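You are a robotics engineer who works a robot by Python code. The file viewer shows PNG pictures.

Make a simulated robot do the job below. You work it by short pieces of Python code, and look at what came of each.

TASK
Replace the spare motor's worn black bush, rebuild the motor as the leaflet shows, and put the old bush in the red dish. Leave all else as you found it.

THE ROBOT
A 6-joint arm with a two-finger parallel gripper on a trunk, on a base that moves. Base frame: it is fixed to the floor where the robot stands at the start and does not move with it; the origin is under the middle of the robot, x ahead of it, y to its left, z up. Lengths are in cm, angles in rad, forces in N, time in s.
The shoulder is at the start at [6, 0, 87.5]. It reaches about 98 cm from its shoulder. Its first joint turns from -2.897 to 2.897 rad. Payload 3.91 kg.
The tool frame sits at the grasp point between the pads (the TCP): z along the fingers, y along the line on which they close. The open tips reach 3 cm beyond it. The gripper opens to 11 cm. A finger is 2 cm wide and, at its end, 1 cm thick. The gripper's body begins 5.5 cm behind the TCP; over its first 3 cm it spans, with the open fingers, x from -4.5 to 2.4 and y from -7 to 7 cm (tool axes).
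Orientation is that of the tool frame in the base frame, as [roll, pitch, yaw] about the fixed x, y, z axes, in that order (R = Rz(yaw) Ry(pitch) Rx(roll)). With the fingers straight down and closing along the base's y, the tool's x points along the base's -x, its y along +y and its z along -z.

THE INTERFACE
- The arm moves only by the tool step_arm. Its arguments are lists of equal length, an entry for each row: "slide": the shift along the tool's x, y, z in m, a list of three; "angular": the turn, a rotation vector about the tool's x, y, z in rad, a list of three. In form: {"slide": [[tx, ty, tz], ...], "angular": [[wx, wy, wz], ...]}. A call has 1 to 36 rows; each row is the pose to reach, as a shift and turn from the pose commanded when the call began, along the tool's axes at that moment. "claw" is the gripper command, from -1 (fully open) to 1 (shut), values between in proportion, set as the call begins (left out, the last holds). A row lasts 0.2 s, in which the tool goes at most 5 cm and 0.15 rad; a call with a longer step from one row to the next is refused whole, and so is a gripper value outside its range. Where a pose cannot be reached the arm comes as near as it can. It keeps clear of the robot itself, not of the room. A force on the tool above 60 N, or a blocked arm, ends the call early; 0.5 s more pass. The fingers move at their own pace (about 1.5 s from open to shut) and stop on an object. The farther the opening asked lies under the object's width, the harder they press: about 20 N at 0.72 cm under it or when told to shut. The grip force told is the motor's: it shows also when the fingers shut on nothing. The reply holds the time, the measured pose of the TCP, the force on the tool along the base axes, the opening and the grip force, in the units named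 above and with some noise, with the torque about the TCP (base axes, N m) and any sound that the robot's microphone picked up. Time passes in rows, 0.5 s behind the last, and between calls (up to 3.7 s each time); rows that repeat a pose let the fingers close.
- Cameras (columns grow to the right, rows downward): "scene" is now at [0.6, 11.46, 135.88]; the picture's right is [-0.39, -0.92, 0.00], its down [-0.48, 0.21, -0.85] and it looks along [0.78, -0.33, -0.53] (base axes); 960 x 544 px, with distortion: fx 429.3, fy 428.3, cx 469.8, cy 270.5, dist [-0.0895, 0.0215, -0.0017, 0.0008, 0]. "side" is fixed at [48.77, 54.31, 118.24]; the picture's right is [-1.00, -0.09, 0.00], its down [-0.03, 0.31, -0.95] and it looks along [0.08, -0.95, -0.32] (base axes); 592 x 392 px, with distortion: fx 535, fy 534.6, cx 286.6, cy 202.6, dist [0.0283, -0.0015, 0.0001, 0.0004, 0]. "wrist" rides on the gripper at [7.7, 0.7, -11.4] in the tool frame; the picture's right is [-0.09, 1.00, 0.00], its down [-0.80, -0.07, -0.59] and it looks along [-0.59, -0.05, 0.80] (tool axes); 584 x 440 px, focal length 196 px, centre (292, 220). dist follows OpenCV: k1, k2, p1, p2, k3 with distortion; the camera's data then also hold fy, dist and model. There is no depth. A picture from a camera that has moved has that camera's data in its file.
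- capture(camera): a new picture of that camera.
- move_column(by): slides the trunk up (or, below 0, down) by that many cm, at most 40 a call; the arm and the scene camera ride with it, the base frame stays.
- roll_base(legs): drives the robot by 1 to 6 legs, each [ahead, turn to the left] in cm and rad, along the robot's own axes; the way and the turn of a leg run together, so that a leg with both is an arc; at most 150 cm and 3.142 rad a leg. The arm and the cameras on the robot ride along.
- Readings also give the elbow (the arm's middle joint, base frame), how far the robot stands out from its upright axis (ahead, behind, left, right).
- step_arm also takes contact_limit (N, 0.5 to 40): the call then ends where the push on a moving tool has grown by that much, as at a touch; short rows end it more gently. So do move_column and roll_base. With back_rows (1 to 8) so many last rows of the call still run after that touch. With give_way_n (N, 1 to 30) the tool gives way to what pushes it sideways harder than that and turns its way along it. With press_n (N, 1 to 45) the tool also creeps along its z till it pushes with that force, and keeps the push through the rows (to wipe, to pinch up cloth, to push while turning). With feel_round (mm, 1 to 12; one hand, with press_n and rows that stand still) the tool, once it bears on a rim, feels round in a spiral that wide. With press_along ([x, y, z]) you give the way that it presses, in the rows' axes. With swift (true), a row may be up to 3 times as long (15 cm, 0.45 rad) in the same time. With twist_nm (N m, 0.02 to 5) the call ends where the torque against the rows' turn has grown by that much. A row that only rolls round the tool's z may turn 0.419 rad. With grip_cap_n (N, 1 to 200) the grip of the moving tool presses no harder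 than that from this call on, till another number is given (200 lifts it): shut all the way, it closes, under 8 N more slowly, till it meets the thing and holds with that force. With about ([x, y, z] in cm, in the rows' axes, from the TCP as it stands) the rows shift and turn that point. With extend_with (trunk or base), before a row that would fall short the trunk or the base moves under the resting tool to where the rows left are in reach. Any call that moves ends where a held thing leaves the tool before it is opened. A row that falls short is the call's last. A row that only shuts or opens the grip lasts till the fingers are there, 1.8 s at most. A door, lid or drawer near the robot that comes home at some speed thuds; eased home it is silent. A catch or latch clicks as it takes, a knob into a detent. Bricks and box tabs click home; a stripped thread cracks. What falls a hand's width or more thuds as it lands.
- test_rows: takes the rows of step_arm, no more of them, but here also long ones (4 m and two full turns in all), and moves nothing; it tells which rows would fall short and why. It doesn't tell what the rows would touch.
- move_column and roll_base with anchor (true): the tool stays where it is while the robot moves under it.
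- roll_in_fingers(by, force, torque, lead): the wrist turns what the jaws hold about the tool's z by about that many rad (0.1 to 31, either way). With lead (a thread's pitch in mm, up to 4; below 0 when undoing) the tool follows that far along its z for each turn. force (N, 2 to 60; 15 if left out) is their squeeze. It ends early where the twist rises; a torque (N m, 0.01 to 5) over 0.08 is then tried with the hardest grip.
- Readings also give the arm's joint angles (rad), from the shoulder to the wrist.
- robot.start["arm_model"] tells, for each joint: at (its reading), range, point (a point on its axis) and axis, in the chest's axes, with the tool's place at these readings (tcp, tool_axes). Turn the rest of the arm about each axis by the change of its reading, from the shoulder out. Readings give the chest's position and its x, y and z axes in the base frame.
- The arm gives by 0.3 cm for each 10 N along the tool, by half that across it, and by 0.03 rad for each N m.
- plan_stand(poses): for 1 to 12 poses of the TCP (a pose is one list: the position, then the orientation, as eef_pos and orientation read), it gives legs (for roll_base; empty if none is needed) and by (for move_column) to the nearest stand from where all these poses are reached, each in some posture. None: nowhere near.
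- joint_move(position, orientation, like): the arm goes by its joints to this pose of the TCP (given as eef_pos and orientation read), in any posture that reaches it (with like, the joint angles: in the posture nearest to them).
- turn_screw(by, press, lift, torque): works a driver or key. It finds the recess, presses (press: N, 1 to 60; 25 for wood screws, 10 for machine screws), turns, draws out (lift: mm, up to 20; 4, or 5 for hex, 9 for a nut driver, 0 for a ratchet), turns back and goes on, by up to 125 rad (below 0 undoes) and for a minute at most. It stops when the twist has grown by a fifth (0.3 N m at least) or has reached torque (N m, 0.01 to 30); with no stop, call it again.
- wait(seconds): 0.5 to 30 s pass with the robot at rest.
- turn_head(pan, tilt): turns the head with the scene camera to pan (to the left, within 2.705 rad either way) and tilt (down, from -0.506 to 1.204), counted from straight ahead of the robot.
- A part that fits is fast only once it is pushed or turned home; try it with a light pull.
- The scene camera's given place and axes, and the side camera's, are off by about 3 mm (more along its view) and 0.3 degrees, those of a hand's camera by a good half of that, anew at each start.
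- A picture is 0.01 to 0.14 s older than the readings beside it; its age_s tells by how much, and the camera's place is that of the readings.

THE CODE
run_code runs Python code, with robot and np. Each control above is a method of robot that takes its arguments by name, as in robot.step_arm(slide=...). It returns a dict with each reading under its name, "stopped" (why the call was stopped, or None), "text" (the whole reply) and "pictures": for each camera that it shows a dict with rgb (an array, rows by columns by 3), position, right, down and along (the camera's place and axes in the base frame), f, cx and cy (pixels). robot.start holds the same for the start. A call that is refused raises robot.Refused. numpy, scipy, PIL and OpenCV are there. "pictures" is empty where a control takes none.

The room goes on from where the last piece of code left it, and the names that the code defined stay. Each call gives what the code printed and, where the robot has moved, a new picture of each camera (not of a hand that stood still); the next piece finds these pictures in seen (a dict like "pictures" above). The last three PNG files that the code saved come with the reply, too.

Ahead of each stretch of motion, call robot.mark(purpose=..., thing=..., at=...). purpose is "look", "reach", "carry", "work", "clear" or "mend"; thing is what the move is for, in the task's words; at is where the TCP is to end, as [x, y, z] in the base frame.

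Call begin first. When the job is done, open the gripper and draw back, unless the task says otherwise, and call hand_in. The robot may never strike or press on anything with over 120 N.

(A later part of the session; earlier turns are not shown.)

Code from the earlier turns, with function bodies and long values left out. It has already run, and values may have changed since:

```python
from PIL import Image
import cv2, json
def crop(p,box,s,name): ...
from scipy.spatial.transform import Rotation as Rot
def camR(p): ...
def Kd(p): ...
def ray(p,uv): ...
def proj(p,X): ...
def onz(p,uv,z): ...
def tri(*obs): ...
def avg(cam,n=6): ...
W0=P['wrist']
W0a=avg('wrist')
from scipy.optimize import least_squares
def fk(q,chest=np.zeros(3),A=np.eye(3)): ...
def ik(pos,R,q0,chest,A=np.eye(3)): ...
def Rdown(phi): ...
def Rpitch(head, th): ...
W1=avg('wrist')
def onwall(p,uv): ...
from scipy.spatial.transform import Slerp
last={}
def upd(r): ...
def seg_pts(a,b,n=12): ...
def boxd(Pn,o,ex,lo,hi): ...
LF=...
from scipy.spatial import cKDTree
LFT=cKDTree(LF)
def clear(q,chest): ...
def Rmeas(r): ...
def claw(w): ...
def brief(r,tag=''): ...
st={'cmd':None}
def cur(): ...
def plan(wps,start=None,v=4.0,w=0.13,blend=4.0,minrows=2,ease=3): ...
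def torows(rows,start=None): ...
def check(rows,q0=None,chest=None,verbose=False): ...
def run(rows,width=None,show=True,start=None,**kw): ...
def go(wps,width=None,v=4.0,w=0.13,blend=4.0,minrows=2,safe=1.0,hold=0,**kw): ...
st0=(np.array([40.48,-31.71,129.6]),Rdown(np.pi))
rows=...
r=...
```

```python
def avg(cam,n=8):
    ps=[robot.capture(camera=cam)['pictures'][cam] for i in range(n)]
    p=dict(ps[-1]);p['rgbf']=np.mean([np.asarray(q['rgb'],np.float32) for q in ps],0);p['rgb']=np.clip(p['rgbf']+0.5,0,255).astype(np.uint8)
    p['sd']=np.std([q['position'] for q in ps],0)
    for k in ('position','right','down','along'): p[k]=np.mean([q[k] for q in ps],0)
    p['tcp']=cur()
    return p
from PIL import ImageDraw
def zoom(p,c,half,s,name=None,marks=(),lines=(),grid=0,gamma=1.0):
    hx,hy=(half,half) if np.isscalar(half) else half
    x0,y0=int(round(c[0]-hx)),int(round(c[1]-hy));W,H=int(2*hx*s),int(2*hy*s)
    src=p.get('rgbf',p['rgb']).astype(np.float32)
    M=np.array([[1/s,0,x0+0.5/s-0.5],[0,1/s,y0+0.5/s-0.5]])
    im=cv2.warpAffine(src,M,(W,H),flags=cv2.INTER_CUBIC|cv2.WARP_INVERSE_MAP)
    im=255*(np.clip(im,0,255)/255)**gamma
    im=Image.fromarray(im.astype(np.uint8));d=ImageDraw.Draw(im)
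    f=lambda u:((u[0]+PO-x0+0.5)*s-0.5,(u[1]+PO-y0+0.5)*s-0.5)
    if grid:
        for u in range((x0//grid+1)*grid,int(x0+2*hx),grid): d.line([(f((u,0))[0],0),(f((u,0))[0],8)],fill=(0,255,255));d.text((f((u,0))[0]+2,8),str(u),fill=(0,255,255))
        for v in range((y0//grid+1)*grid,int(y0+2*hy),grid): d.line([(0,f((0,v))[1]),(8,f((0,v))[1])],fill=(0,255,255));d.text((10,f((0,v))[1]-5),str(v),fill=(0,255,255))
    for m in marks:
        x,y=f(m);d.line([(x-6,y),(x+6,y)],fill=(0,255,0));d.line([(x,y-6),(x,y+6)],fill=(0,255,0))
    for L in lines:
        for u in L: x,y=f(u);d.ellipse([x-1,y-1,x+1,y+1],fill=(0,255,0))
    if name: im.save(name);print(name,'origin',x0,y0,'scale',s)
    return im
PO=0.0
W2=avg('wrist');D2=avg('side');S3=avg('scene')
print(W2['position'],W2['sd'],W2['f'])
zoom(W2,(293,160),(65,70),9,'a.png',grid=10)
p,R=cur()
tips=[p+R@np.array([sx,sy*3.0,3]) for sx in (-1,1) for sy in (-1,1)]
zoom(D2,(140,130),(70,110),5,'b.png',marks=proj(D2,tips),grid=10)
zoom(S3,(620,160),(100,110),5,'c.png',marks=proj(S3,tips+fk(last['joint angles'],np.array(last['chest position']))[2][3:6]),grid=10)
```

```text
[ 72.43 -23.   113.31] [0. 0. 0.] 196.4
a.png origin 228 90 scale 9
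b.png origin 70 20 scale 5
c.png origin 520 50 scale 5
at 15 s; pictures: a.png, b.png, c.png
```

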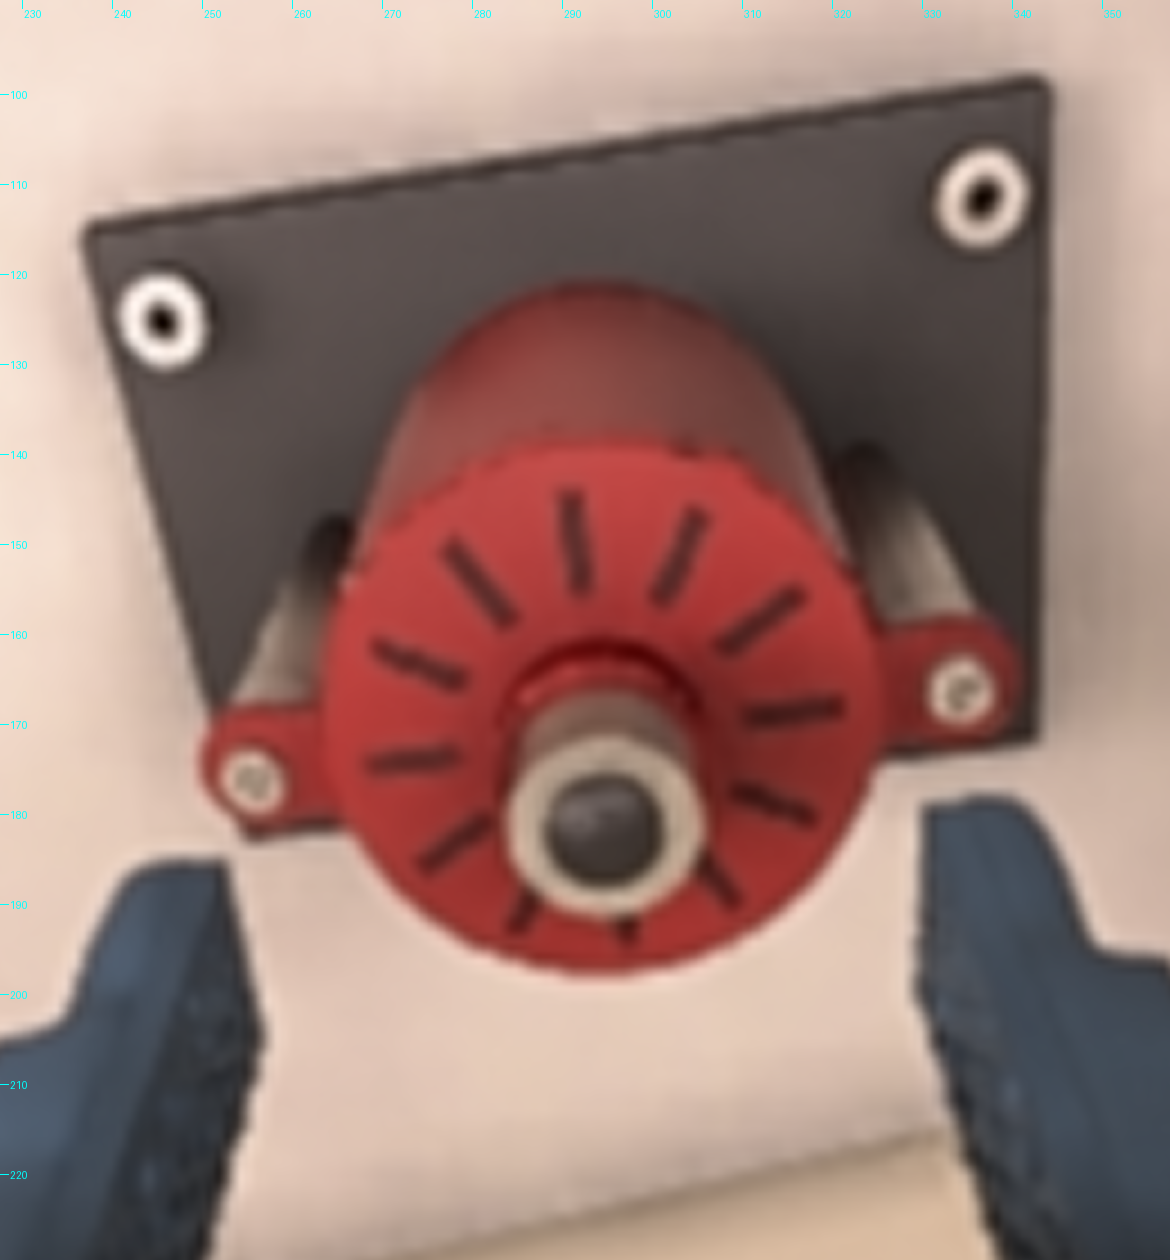

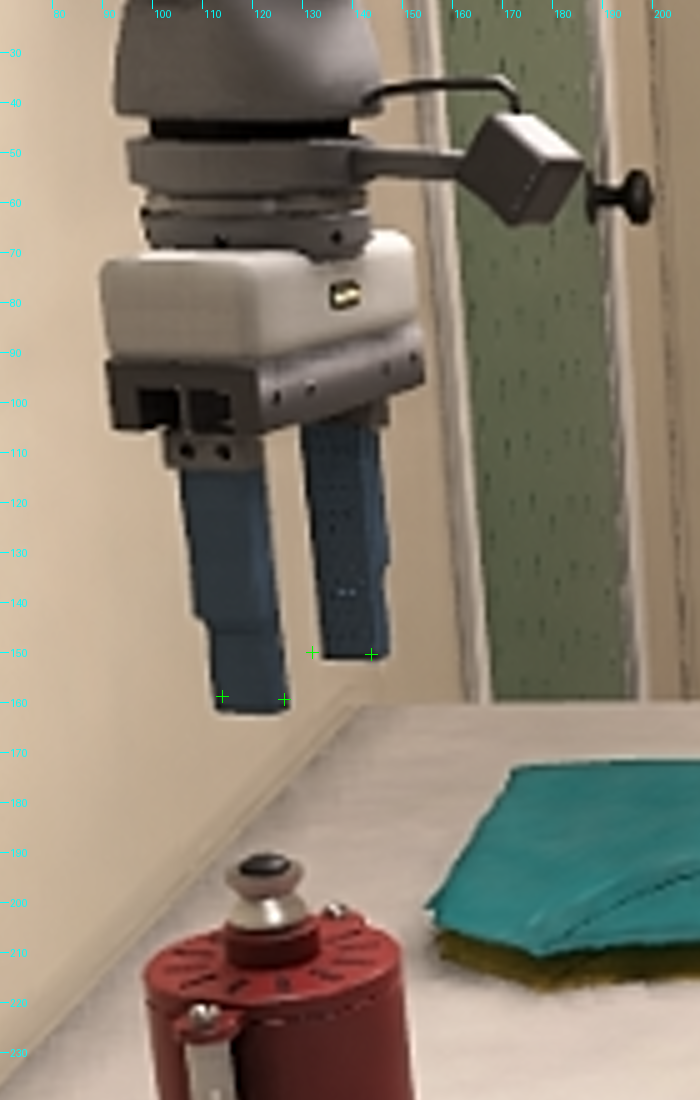

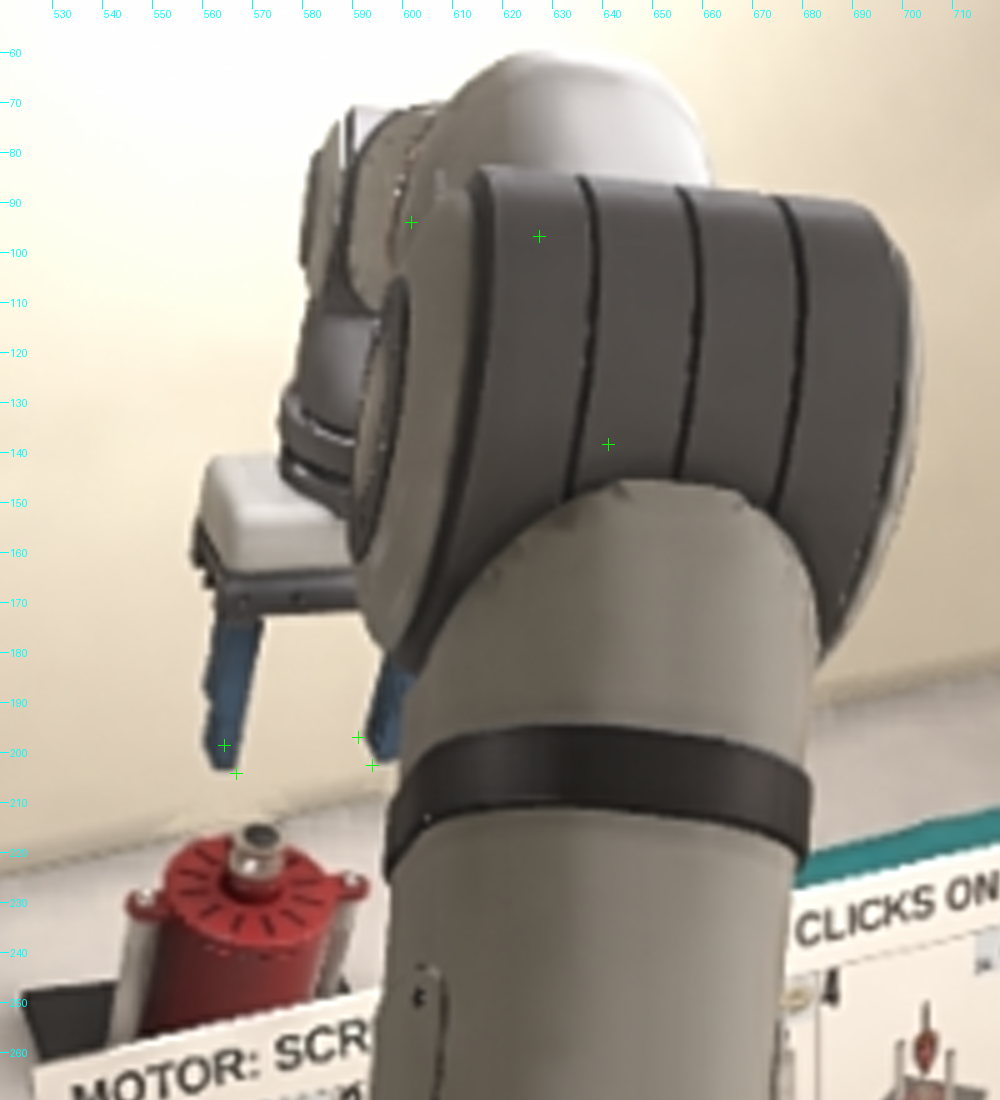

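```python
def camtool(p,pos,R): return R.T@(np.array(p['position'])-pos), R.T@camR(p)
print(camtool(W0,np.array(robot.start['eef_pos']),Rmeas(robot.start)))
print(camtool(W2,*cur()))
print(seen['wrist']['position'],W2['position'],W1['position'],W0a['position'],W0['position'])
p,R=cur()
print(proj(W2,tips))
print('pulley',tri((W2,(294.7,181.6)),(D2,(122.3,192.5)),(S3,(571.3,216.7))))
print('screw L(+y)',tri((W2,(334.4,166.2)),(D2,(110.3,222))))
print('screw R(-y)',tri((W2,(255.6,176.2)),(D2,(136.7,201.3))))
print('sock L',tri((W2,(336.8,111.4)),(D2,(139.0,286.3))))
print('sock R',tri((W2,(245.6,125.2)),(D2,(170.2,250.0))))
zoom(D2,(128,215),(35,35),16,'a.png',grid=5)
```

```text
(array([  7.691,   0.691, -11.33 ]), array([[-0.088, -0.801, -0.592],
       [ 0.996, -0.071, -0.052],
       [-0.   , -0.594,  0.804]]))
(array([  7.713,   0.698, -11.215]), array([[-0.09 , -0.8  , -0.594],
       [ 0.996, -0.073, -0.052],
       [-0.001, -0.596,  0.803]]))
[ 72.43 -23.   113.31] [ 72.43 -23.   113.31] [ 32.71 -30.9  145.98] [ 21.35 -30.98 116.47] [ 21.35 -30.98 116.47]
[[257.812 205.503]
 [328.434 200.03 ]
 [252.956 184.256]
 [328.967 177.921]]
pulley (array([ 81.948, -24.557,  92.98 ]), [0.05, 0.19, 0.15])
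screw L(+y) (array([ 82.239, -19.654,  89.724]), [0.16, 0.16])
screw R(-y) (array([ 81.697, -29.633,  89.758]), [0.14, 0.14])
sock L (array([ 77.845, -17.411,  80.145]), [0.18, 0.18])
sock R (array([ 77.114, -31.369,  80.151]), [0.16, 0.16])
a.png origin 93 180 scale 16
at 15 s; pictures: a.png
```

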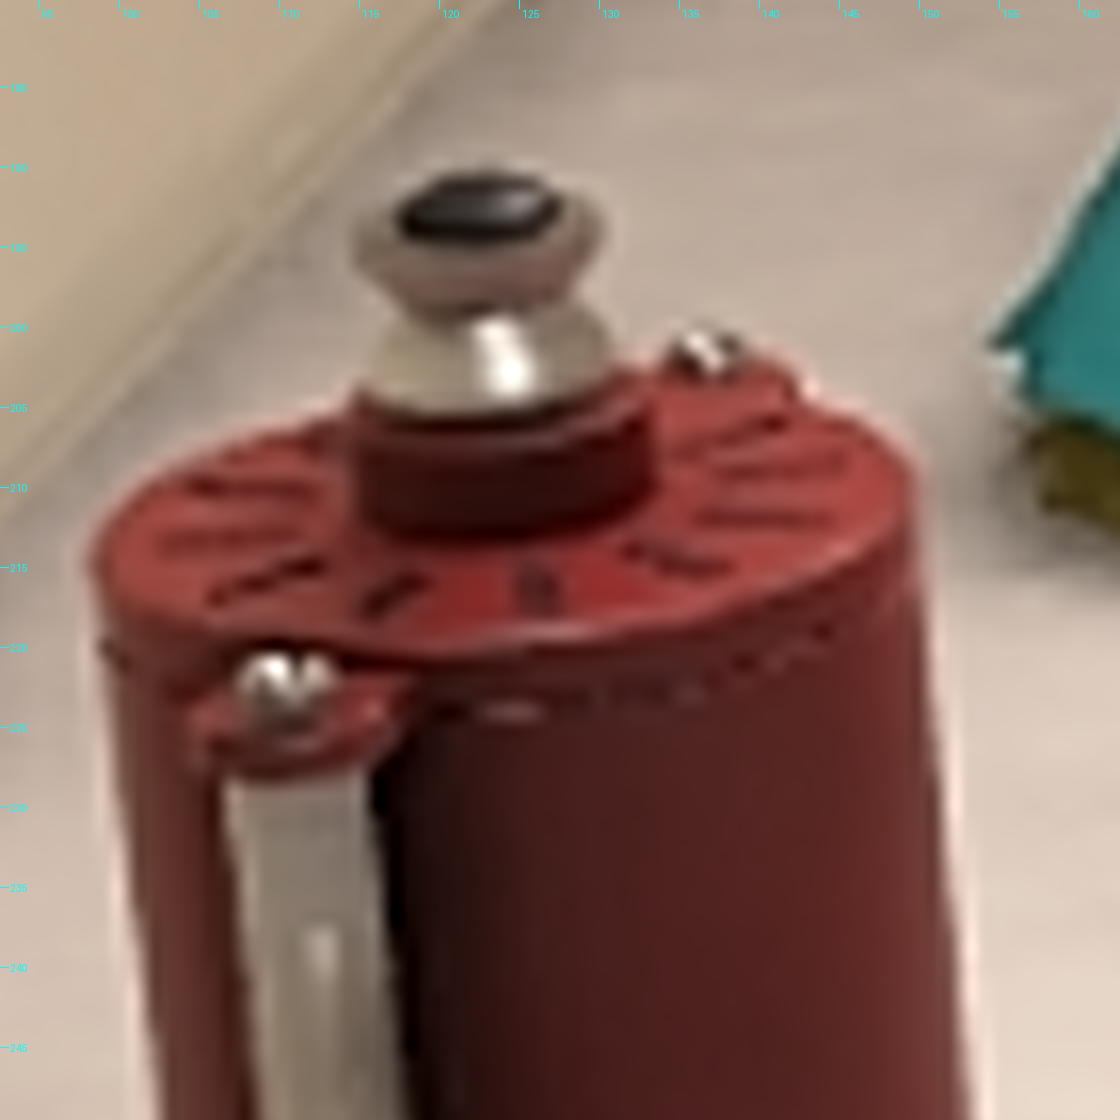

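```python
TC=np.array([7.72,0.72,-11.35]); RC=camtool(W0,np.array(robot.start['eef_pos']),Rdown(np.pi))[1]
RC=Rot.from_matrix(RC).as_matrix()
def tcp_of(p):
    R=Rot.from_matrix(camR(p)@RC.T).as_matrix(); return np.array(p['position'])-R@TC,R
def cur():
    return tcp_of(robot.capture(camera='wrist')['pictures']['wrist'])
print(cur(), r['pictures'].keys())
PH=np.radians(86.9);RM=Rdown(PH)
robot.mark(purpose='reach',thing='pulley of the spare motor',at=[81.95,-24.6,94.3])
r=go([([81.95,-24.6,97.5],RM)],width=4.5)
W3=avg('wrist');D3=avg('side')
p,R=cur();print(p,last['eef_pos'])
zoom(W3,(293,165),(75,70),8,'a.png',grid=10)
```

```text
(array([ 80.056, -24.51 , 101.974]), array([[-0.995,  0.099,  0.001],
       [ 0.099,  0.995, -0.002],
       [-0.002, -0.002, -1.   ]])) dict_keys([])
{'leaflet': 9.8, 'lamp': 6.8, 'shelf': 11.9, 'wall': 5.4, 'err': 0.0, 'dq': 0.12, 'q4max': 1.15, 'q7': (-0.24, 1.26), 'n': 15}
 time_s: 18.1 | eef_pos: [81.86, -24.6, 97.47] | orientation: [-3.138, -0.008, 1.519] | force: [-0.8, 0.2, 0.0] | moment: [0.02, 0.01, -0.02] | grip_width: 4.5 | grip_force: 0.0 | joint angles: [0.367, 0.906, 0.0, 1.089, 0.005, 1.154, 1.253] | joints allow a turn about the tool's z of: [1.745, -4.189] | chest position: [11.45, -0.06, 107.97]
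   miss [-0.052 -0.04  -0.061] [0.006 0.002 0.004] stopped: None
[ 81.898 -24.64   97.439] [81.86, -24.6, 97.47]
a.png origin 218 95 scale 8
at 18 s; pictures: scene, wrist, side, a.png
```

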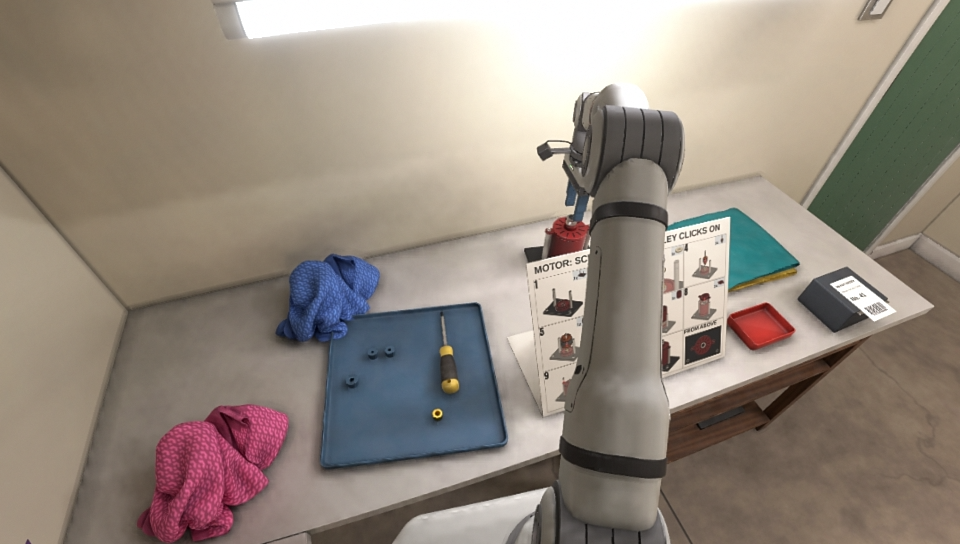

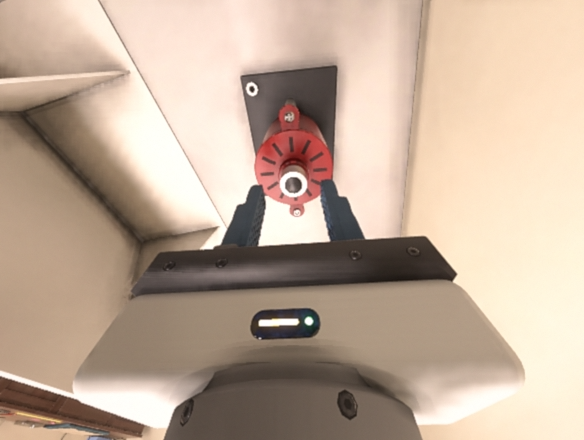

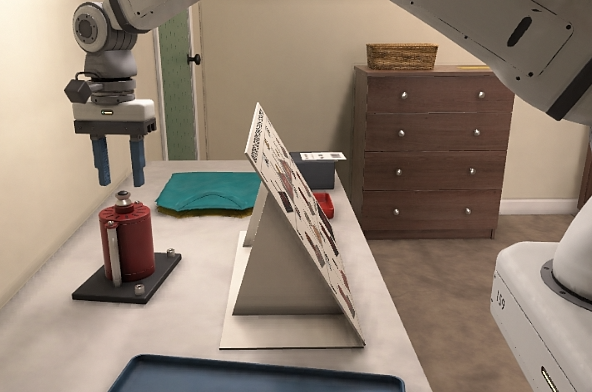

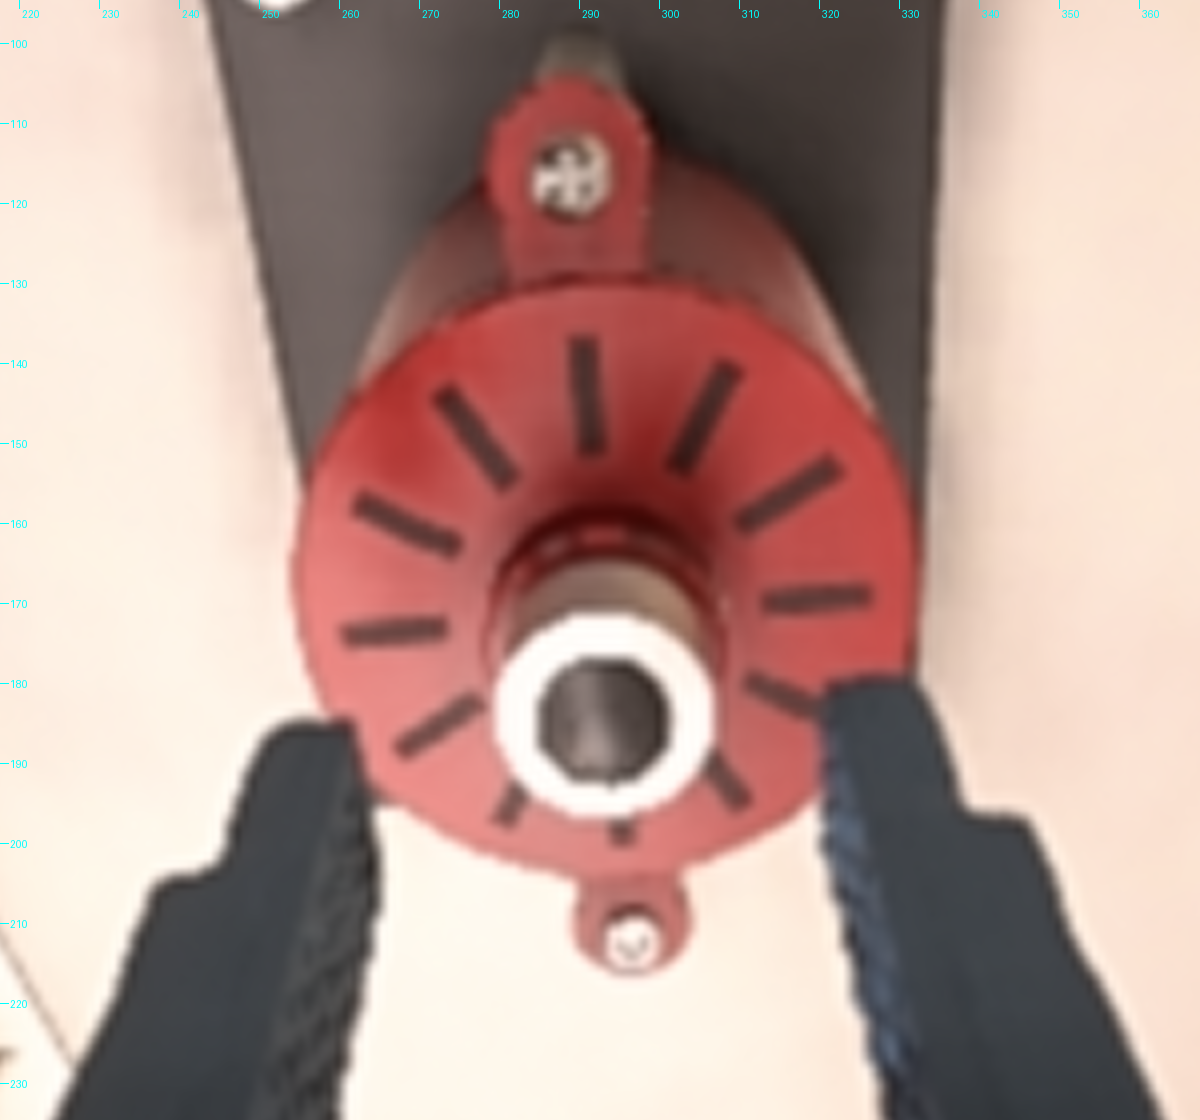

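```python
def blob(p,uv,rad,dark=True,ch=0,frac=0.5):
    im=p['rgbf'][...,ch] if ch is not None else p['rgbf'].mean(2)
    s=6;x0,y0=int(uv[0]-rad),int(uv[1]-rad);n=int(2*rad+2)
    sub=cv2.resize(im[y0:y0+n,x0:x0+n],None,fx=s,fy=s,interpolation=cv2.INTER_CUBIC)
    if not dark: sub=-sub
    cy,cx=int((uv[1]-y0+0.5)*s),int((uv[0]-x0+0.5)*s)
    lo=sub[cy-s:cy+s,cx-s:cx+s].min();hi=np.percentile(sub,65)
    m=(sub<lo+(hi-lo)*frac).astype(np.uint8);nl,lab=cv2.connectedComponents(m)
    w=lab[cy-s:cy+s,cx-s:cx+s];l=np.bincount(w[w>0]).argmax();ys,xs=np.nonzero(lab==l)
    return np.array([(xs.mean()+0.5)/s-0.5+x0,(ys.mean()+0.5)/s-0.5+y0])
def vent(k,c=(81.95,-24.62),z=90.0,r=2.6): a=PH+k*np.pi/6;return np.array([c[0]+r*np.cos(a),c[1]+r*np.sin(a),z])
OBS=[]
for nm,pic,ks in (('W2',W2,[0,1,2,3,4,5,6,7,11]),('W3',W3,[0,1,2,3,4,9,10,11])):
    for k in ks:
        g=proj(pic,vent(k));b=blob(pic,g,9);print(nm,k,g,b);OBS.append((pic,'w','v%d'%k,b,0.15))
for pic,nm,uv,rad in ((W2,'pul',(294.7,181.6),8),(W3,'pul',(293,184.6),10),(W2,'sockL',(336.8,111.4),3.5),(W2,'sockR',(245.6,125.2),3.5),(W3,'sockL',(251.7,89),4)):
    b=blob(pic,uv,rad,frac=0.55);print(nm,b);OBS.append((pic,'w',nm,b,0.25))
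OBS+=[(W2,'w','scL',(334.4,166.2),0.35),(W2,'w','scR',(255.6,176.2),0.35),(W3,'w','scL',(289.0,116.6),0.35),(W3,'w','scR',(296.6,212.0),0.5)]
OBS+=[(D2,'d','pul',(122.4,192.5),0.4),(D2,'d','scL',(110.4,222),0.5),(D2,'d','scR',(136.7,201.4),0.5),(D2,'d','sockL',(139.0,286.3),0.5),(D2,'d','sockR',(170.2,250.0),0.5)]
def corr(p,x):
    q=dict(p);Rc=camR(p);q['position']=np.array(p['position'])+Rc@x[:3];Rn=Rc@Rot.from_rotvec(x[3:6]).as_matrix()
    q['right'],q['down'],q['along']=Rn[:,0],Rn[:,1],Rn[:,2];q['cx']=p['cx']-0.5;q['cy']=p['cy']-0.5;return q
TOBS=[(W2,(1,-3.01,3),(252.8,185.0),0.7),(W2,(1,3.01,3),(330,179),0.7),(W2,(-1,-3.01,3),(257,205),1.0),(W2,(-1,3.01,3),(329,199.5),1.0),(W3,(1,-2.25,3),(261.8,184.3),0.7),(W3,(1,2.25,3),(320.6,180),0.7)]
CAL={'w':np.zeros(6),'d':np.zeros(6),'s':np.zeros(6)}
def BA(useT=True):
    names=sorted({o[2] for o in OBS});X0={}
    for n in names:
        X0[n]=tri(*[(o[0],o[3]) for o in OBS if o[2]==n])[0] if sum(o[2]==n for o in OBS)>1 else None
    names=[n for n in names if X0[n] is not None]
    def f(x):
        C={'w':x[:6],'d':x[6:12],'s':x[12:18]};X=dict(zip(names,x[18:].reshape(-1,3)));res=[]
        for pic,c,n,uv,sg in OBS:
            if n in X: res+=list((proj(corr(pic,C[c]),X[n])-uv)/sg)
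        if useT:
          for pic,t,uv,sg in TOBS:
            p,R=tcp_of(pic);res+=list((proj(corr(pic,C['w']),p+R@np.array(t))-uv)/sg)
        res+=list(x[:3]/0.17)+list(x[3:6]/0.003)+list(x[6:9]/[.3,.3,.5])+list(x[9:12]/0.005)+list(x[12:15]/[.3,.3,.5])+list(x[15:18]/0.005)
        if 'scL' in X: res+=[(np.linalg.norm(X['scL']-X['scR'])-10)/0.02,(X['scL'][2]-X['scR'][2])/0.02,(np.linalg.norm(X['sockL']-X['sockR'])-14)/0.03,(X['sockL'][2]-X['sockR'][2])/0.02]+list(((X['scL']+X['scR'])/2-X['pul'])[:2]/0.03)
        return np.array(res)
    s=least_squares(f,np.r_[np.zeros(18),np.concatenate([X0[n] for n in names])],x_scale=np.r_[[.1]*3,[.003]*3,[.1]*3,[.003]*3,[.1]*3,[.003]*3,[.1]*(3*len(names))])
    sd=np.sqrt(np.diag(np.linalg.inv(s.jac.T@s.jac)))
    print('rms',np.sqrt(np.mean(s.fun**2)),'w',s.x[:6],sd[:6],'d',s.x[6:12])
    X=dict(zip(names,s.x[18:].reshape(-1,3)))
    for n,e in zip(names,sd[18:].reshape(-1,3)):
        if not n.startswith('v'): print(n,X[n],e)
    return {'w':s.x[:6],'d':s.x[6:12],'s':s.x[12:18]},X
BA(False);CAL,X=BA(True)
print({k:v for k,v in X.items() if k.startswith('v')})
```

```text
W2 0 [314.924 168.152] [314.883 168.859]
W2 1 [311.301 158.195] [311.368 159.173]
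W2 2 [302.576 151.306] [302.904 151.904]
W2 3 [291.192 149.825] [291.563 150.277]
W2 4 [280.72  154.282] [281.034 154.784]
W2 5 [274.324 163.104] [274.685 163.671]
W2 6 [273.54  173.467] [274.139 174.038]
W2 7 [278.093 182.525] [280.502 180.296]
W2 11 [312.863 178.202] [312.547 178.383]
W3 0 [290.201 144.373] [292.178 146.896]
W3 1 [276.773 149.395] [277.087 149.261]
W3 2 [268.335 160.185] [268.573 160.301]
W3 3 [266.93  173.112] [267.219 173.471]
W3 4 [272.198 184.555] [272.602 185.095]
W3 9 [318.52  168.977] [319.298 169.393]
W3 10 [314.798 156.298] [310.495 157.276]
W3 11 [304.406 147.007] [304.836 147.913]
pul [294.764 181.806]
pul [293.087 184.601]
sockL [336.749 111.666]
sockR [245.564 125.28 ]
sockL [251.503  88.795]
rms 1.1243420116688674 w [-0.081 -0.124 -0.081  0.002 -0.    -0.001] [0.049 0.108 0.137 0.002 0.002 0.003] d [-0.141 -0.031  0.042  0.    -0.001  0.002]
pul [ 81.968 -24.596  92.827] [0.02  0.023 0.175]
scL [ 82.267 -19.613  89.73 ] [0.03  0.026 0.178]
scR [ 81.703 -29.599  89.733] [0.036 0.027 0.178]
sockL [ 77.877 -17.363  80.176] [0.036 0.034 0.19 ]
sockR [ 77.136 -31.337  80.175] [0.047 0.037 0.191]
rms 1.1309587498510574 w [-0.055 -0.067 -0.022  0.004 -0.001 -0.002] [0.042 0.043 0.077 0.002 0.002 0.002] d [-0.134 -0.055  0.062  0.    -0.002  0.002]
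pul [ 81.97  -24.608  92.886] [0.019 0.022 0.072]
scL [ 82.266 -19.637  89.781] [0.029 0.024 0.082]
scR [ 81.708 -29.616  89.782] [0.036 0.026 0.082]
sockL [ 77.879 -17.393  80.227] [0.035 0.031 0.1  ]
sockR [ 77.149 -31.36   80.225] [0.046 0.036 0.1  ]
{'v0': array([ 82.171, -22.143,  89.907]), 'v1': array([ 80.787, -22.263,  89.866]), 'v11': array([ 83.378, -22.491,  89.768]), 'v2': array([ 79.757, -23.168,  89.878]), 'v3': array([ 79.333, -24.468,  89.884]), 'v4': array([ 79.622, -25.806,  89.893])}
at 18 s; pictures: none, as the robot has not moved
```

```python
OBS=[o for o in OBS if not ((o[0] is W3 and o[2] in('v0','v10')) or (o[0] is W2 and o[2]=='v7'))]
OBS.append((W3,'w','v0',(290.9,144.2),0.3))
CAL,X=BA(True)
def cw(p): return corr(p,CAL['w'])
def cd(p): return corr(p,CAL['d'])
def circ(c,r,z,n=48): a=np.linspace(0,2*np.pi,n,endpoint=False);return np.stack([c[0]+r*np.cos(a),c[1]+r*np.sin(a),np.full(n,z)],1)
AX=X['pul'][:2].copy()
model=[(1.2,92.7),(1.2,91.1),(1.42,90.85),(1.42,89.9),(3.95,89.88),(3.95,78.9)]
zoom(D3,(125,212),(35,35),16,'a.png',lines=[proj(cd(D3),circ(AX,r_,z_)) for r_,z_ in model])
zoom(W3,(293,165),(55,60),10,'b.png',lines=[proj(cw(W3),circ(AX,r_,z_)) for r_,z_ in model],marks=proj(cw(W3),[X['scL'],X['scR'],X['pul']]))
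print([onz(cd(D3),uv,78.0) for uv in [(72,299.3),(145.5,303.5)]],[onz(cw(W2),uv,78.85) for uv in [(236.3,114.3),(344.2,97.6),(343,172.3)]])
```

```text
rms 0.7185613355352878 w [-0.039 -0.043  0.002  0.005 -0.001 -0.002] [0.042 0.043 0.077 0.002 0.002 0.002] d [-0.121 -0.054 -0.031  0.    -0.002  0.002]
pul [ 81.982 -24.605  92.87 ] [0.019 0.022 0.072]
scL [ 82.277 -19.634  89.75 ] [0.029 0.024 0.082]
scR [ 81.719 -29.612  89.75 ] [0.036 0.026 0.082]
sockL [ 77.878 -17.378  80.18 ] [0.035 0.031 0.1  ]
sockR [ 77.14  -31.346  80.179] [0.046 0.036 0.101]
a.png origin 90 177 scale 16
b.png origin 238 105 scale 10
[array([ 88.29 , -16.472,  78.   ]), array([ 76.565, -16.056,  78.   ])] [array([ 75.553, -32.571,  78.85 ]), array([ 76.451, -15.952,  78.85 ]), array([ 88.303, -16.539,  78.85 ])]
at 18 s; pictures: a.png, b.png
```

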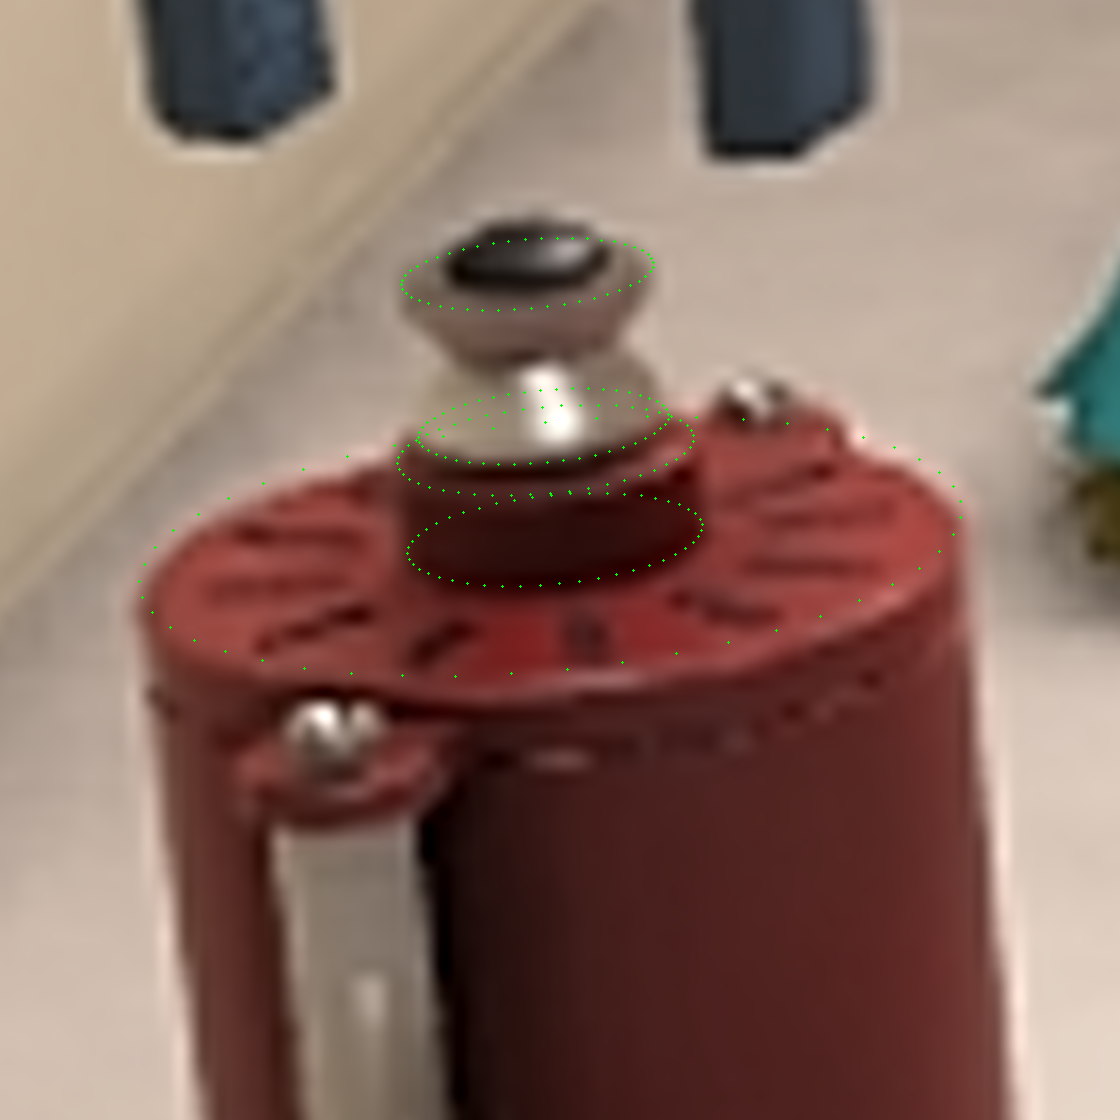

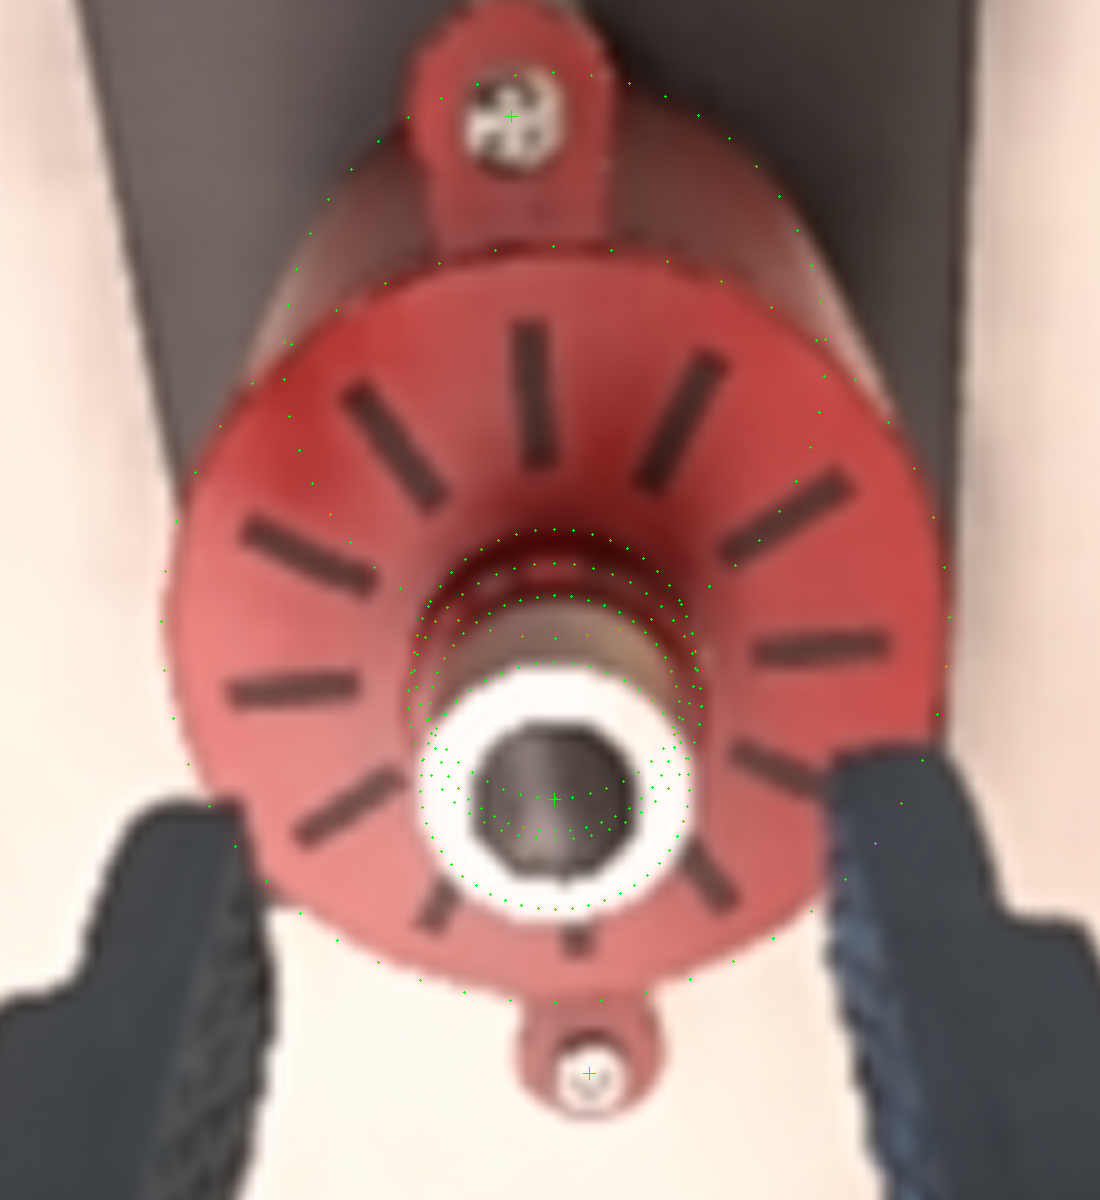

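```python
AX=np.array([81.985,-24.612])
def at(z,c=None): c=AX if c is None else c; return np.array([c[0],c[1],z])
def grip(width,n=1,**kw):
    r=upd(robot.step_arm(slide=[[0,0,0]]*n,angular=[[0,0,0]]*n,claw=claw(width),**kw));brief(r);print('   at',cur()[0]);return r
r=go([(at(94.1),RM)],width=3.6,v=1.5)
print(cur()[0])
r=grip(0)
```

```text
{'leaflet': 9.7, 'lamp': 8.3, 'shelf': 13.2, 'wall': 5.4, 'err': 0.0, 'dq': 0.02, 'q4max': 1.11, 'q7': (1.25, 1.26), 'n': 5}
 time_s: 19.6 | eef_pos: [81.84, -24.69, 93.97] | orientation: [3.139, 0.004, 1.511] | force: [0.1, -0.3, -0.5] | moment: [0.0, 0.03, -0.01] | grip_width: 3.63 | grip_force: 0.1 | joint angles: [0.365, 0.937, 0.0, 1.122, -0.003, 1.08, 1.267] | joints allow a turn about the tool's z of: [1.745, -4.189] | chest position: [11.47, -0.06, 107.97]
   miss [-0.108 -0.077 -0.084] [-0.004 -0.003 -0.005] stopped: None
[ 81.877 -24.689  94.016]
 time_s: 20.1 | eef_pos: [81.97, -24.55, 94.16] | orientation: [3.137, 0.004, 1.511] | force: [3.1, -0.8, 0.4] | mean force: [0.2, -0.11, 0.03] | moment: [-0.01, -0.02, 0.01] | grip_width: 2.32 | grip_force: 19.7 | joint angles: [0.363, 0.935, 0.0, 1.122, -0.003, 1.08, 1.267] | joints allow a turn about the tool's z of: [1.745, -4.189] | chest position: [11.48, -0.07, 107.97]
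   at [ 81.852 -24.73   94.083]
at 20 s; pictures: scene, wrist, side
```

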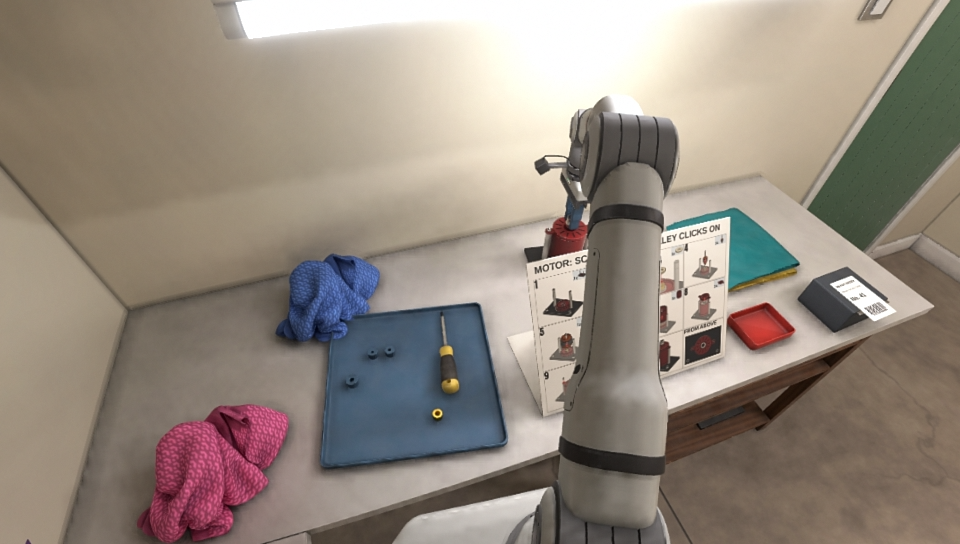

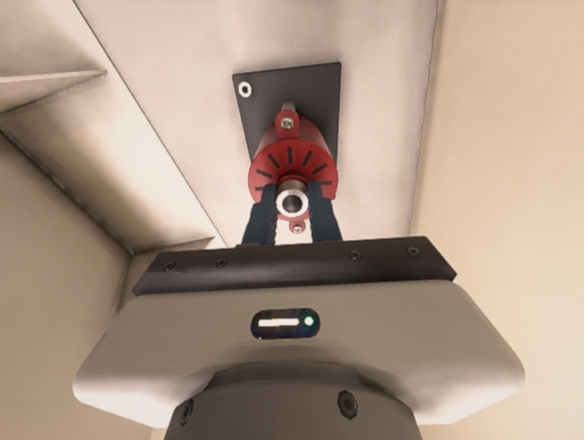

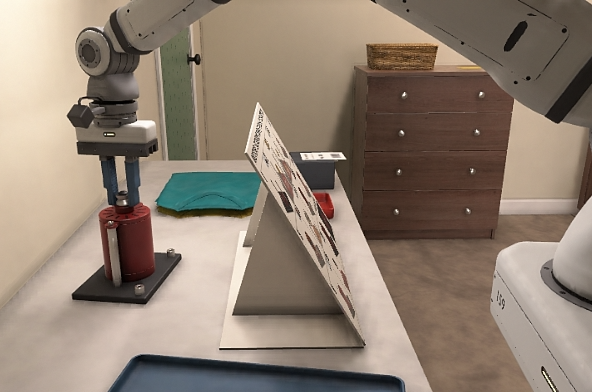

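```python
act=cur
p,R=act();CMD=[np.array([81.93,-24.68,94.12]),R]
LOG=[]
def run(rows,width=None,show=True,**kw):
    global CMD
    for i in range(0,len(rows),36):
        a=torows(rows[i:i+36],CMD)
        if width is not None: a['claw']=claw(width)
        r=upd(robot.step_arm(**a,**kw));CMD=list(rows[min(i+35,len(rows)-1)])
        if r['stopped']: break
    p,R=act();e=(p-CMD[0],Rot.from_matrix(R@CMD[1].T).as_rotvec())
    if show:
        brief(r);print('   act',p,'act-cmd',e[0],e[1],'stopped:',r['stopped'])
    if r['stopped'] or any(k in kw for k in ('press_n','give_way_n')):
        CMD=[p,R];print('   (command reset to the measured pose)')
    else: LOG.append(np.r_[e[0],e[1],np.array(r['eef_pos'])-p])
    return r
def go(wps,width=None,v=4.0,w=0.13,blend=4.0,minrows=2,safe=1.0,hold=0,ease=3,**kw):
    rows=plan(wps,start=CMD,v=v,w=w,blend=blend,minrows=minrows,ease=ease);m=check(rows);print(m)
    assert min(m['leaflet'],m['lamp'],m['shelf'],m['wall'])>=safe and m['err']<0.3,'clearance'
    return run(rows+[rows[-1]]*hold,width,**kw)
def brief(r,tag=''):
    t=[l for l in r['text'].split('\n') if not l.startswith(('elbow','trunk travel','robot x','stands out','chest axes','head pan','joints allow','joint angles'))]
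    print(tag,' | '.join(t))
def rel(d): return (CMD[0]+np.array(d,float),CMD[1])
W4=avg('wrist');G={'pulley':(act(),W4)}
robot.mark(purpose='work',thing='pull the pulley off the shaft',at=[81.95,-24.65,95.1])
r=go([rel([0,0,1.0])],v=0.25,ease=1)
```

```text
{'leaflet': 9.7, 'lamp': 8.5, 'shelf': 13.5, 'wall': 5.5, 'err': 0.0, 'dq': 0.0, 'q4max': 1.12, 'q7': (1.27, 1.27), 'n': 5}
 time_s: 21.5 | eef_pos: [81.95, -24.58, 95.08] | orientation: [3.139, 0.004, 1.511] | force: [-0.2, -0.2, -0.1] | moment: [0.01, 0.04, 0.05] | grip_width: 2.3 | grip_force: 20.3 | chest position: [11.45, -0.06, 107.98] | heard: pop
   act [ 81.967 -24.624  95.187] act-cmd [0.037 0.056 0.067] [ 0.002  0.001 -0.   ] stopped: None
at 21 s; pictures: scene, wrist, side
```

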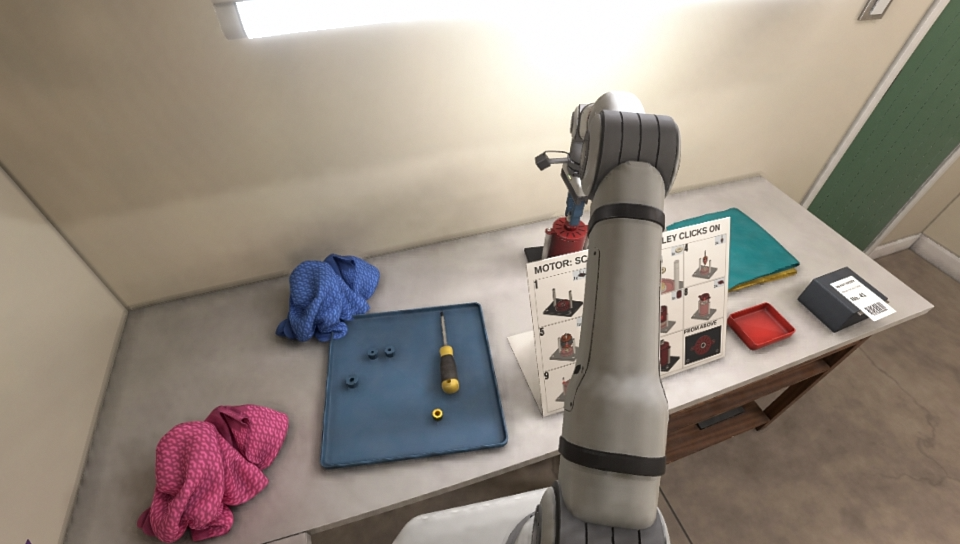

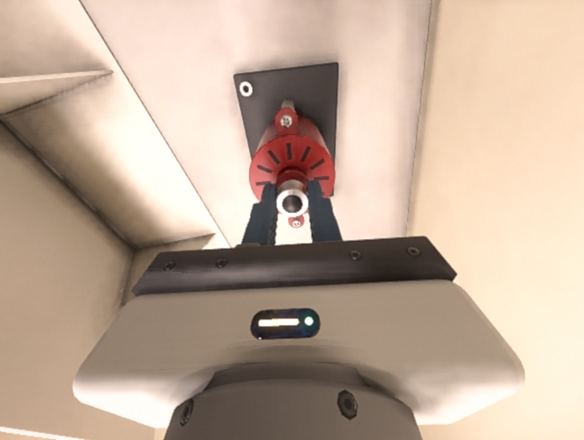

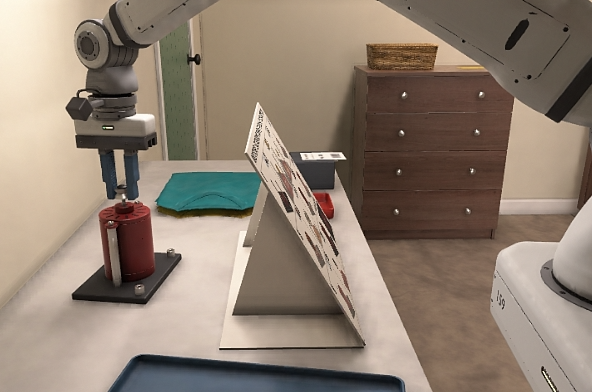

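```python
robot.mark(purpose='carry',thing='pulley to the tray',at=[54,20,81.4])
RF=Rdown(np.pi)
r=go([(at(98,CMD[0]),RM),([80,-8,98],Rdown(1.9)),([72,10,96],Rdown(2.5)),([54,20,90],RF)],blend=5)
W5=avg('wrist');S5=avg('scene');D5=avg('side')
zoom(W5,(290,150),(170,110),4,'a.png',grid=20)
zoom(D5,(128,240),(65,70),8,'b.png',marks=proj(cd(D5),[X['scL'],X['scR'],X['sockL'],X['sockR']]),grid=10)
```

```text
{'leaflet': 7.6, 'lamp': 5.4, 'shelf': 9.4, 'wall': 5.3, 'err': 0.0, 'dq': 0.1, 'q4max': 2.2, 'q7': (0.5, 1.26), 'n': 18}
 time_s: 25.5 | eef_pos: [53.71, 20.16, 90.15] | orientation: [3.136, 0.003, 3.139] | force: [1.1, -0.2, -0.1] | moment: [0.01, -0.02, 0.0] | grip_width: 2.3 | grip_force: 19.5 | chest position: [11.44, -0.05, 107.97]
   act [53.82  20.053 90.175] act-cmd [-0.18   0.053  0.175] [ 0.008 -0.    -0.   ] stopped: None
a.png origin 120 40 scale 4
b.png origin 63 170 scale 8
at 25 s; pictures: scene, wrist, side, a.png, b.png
```

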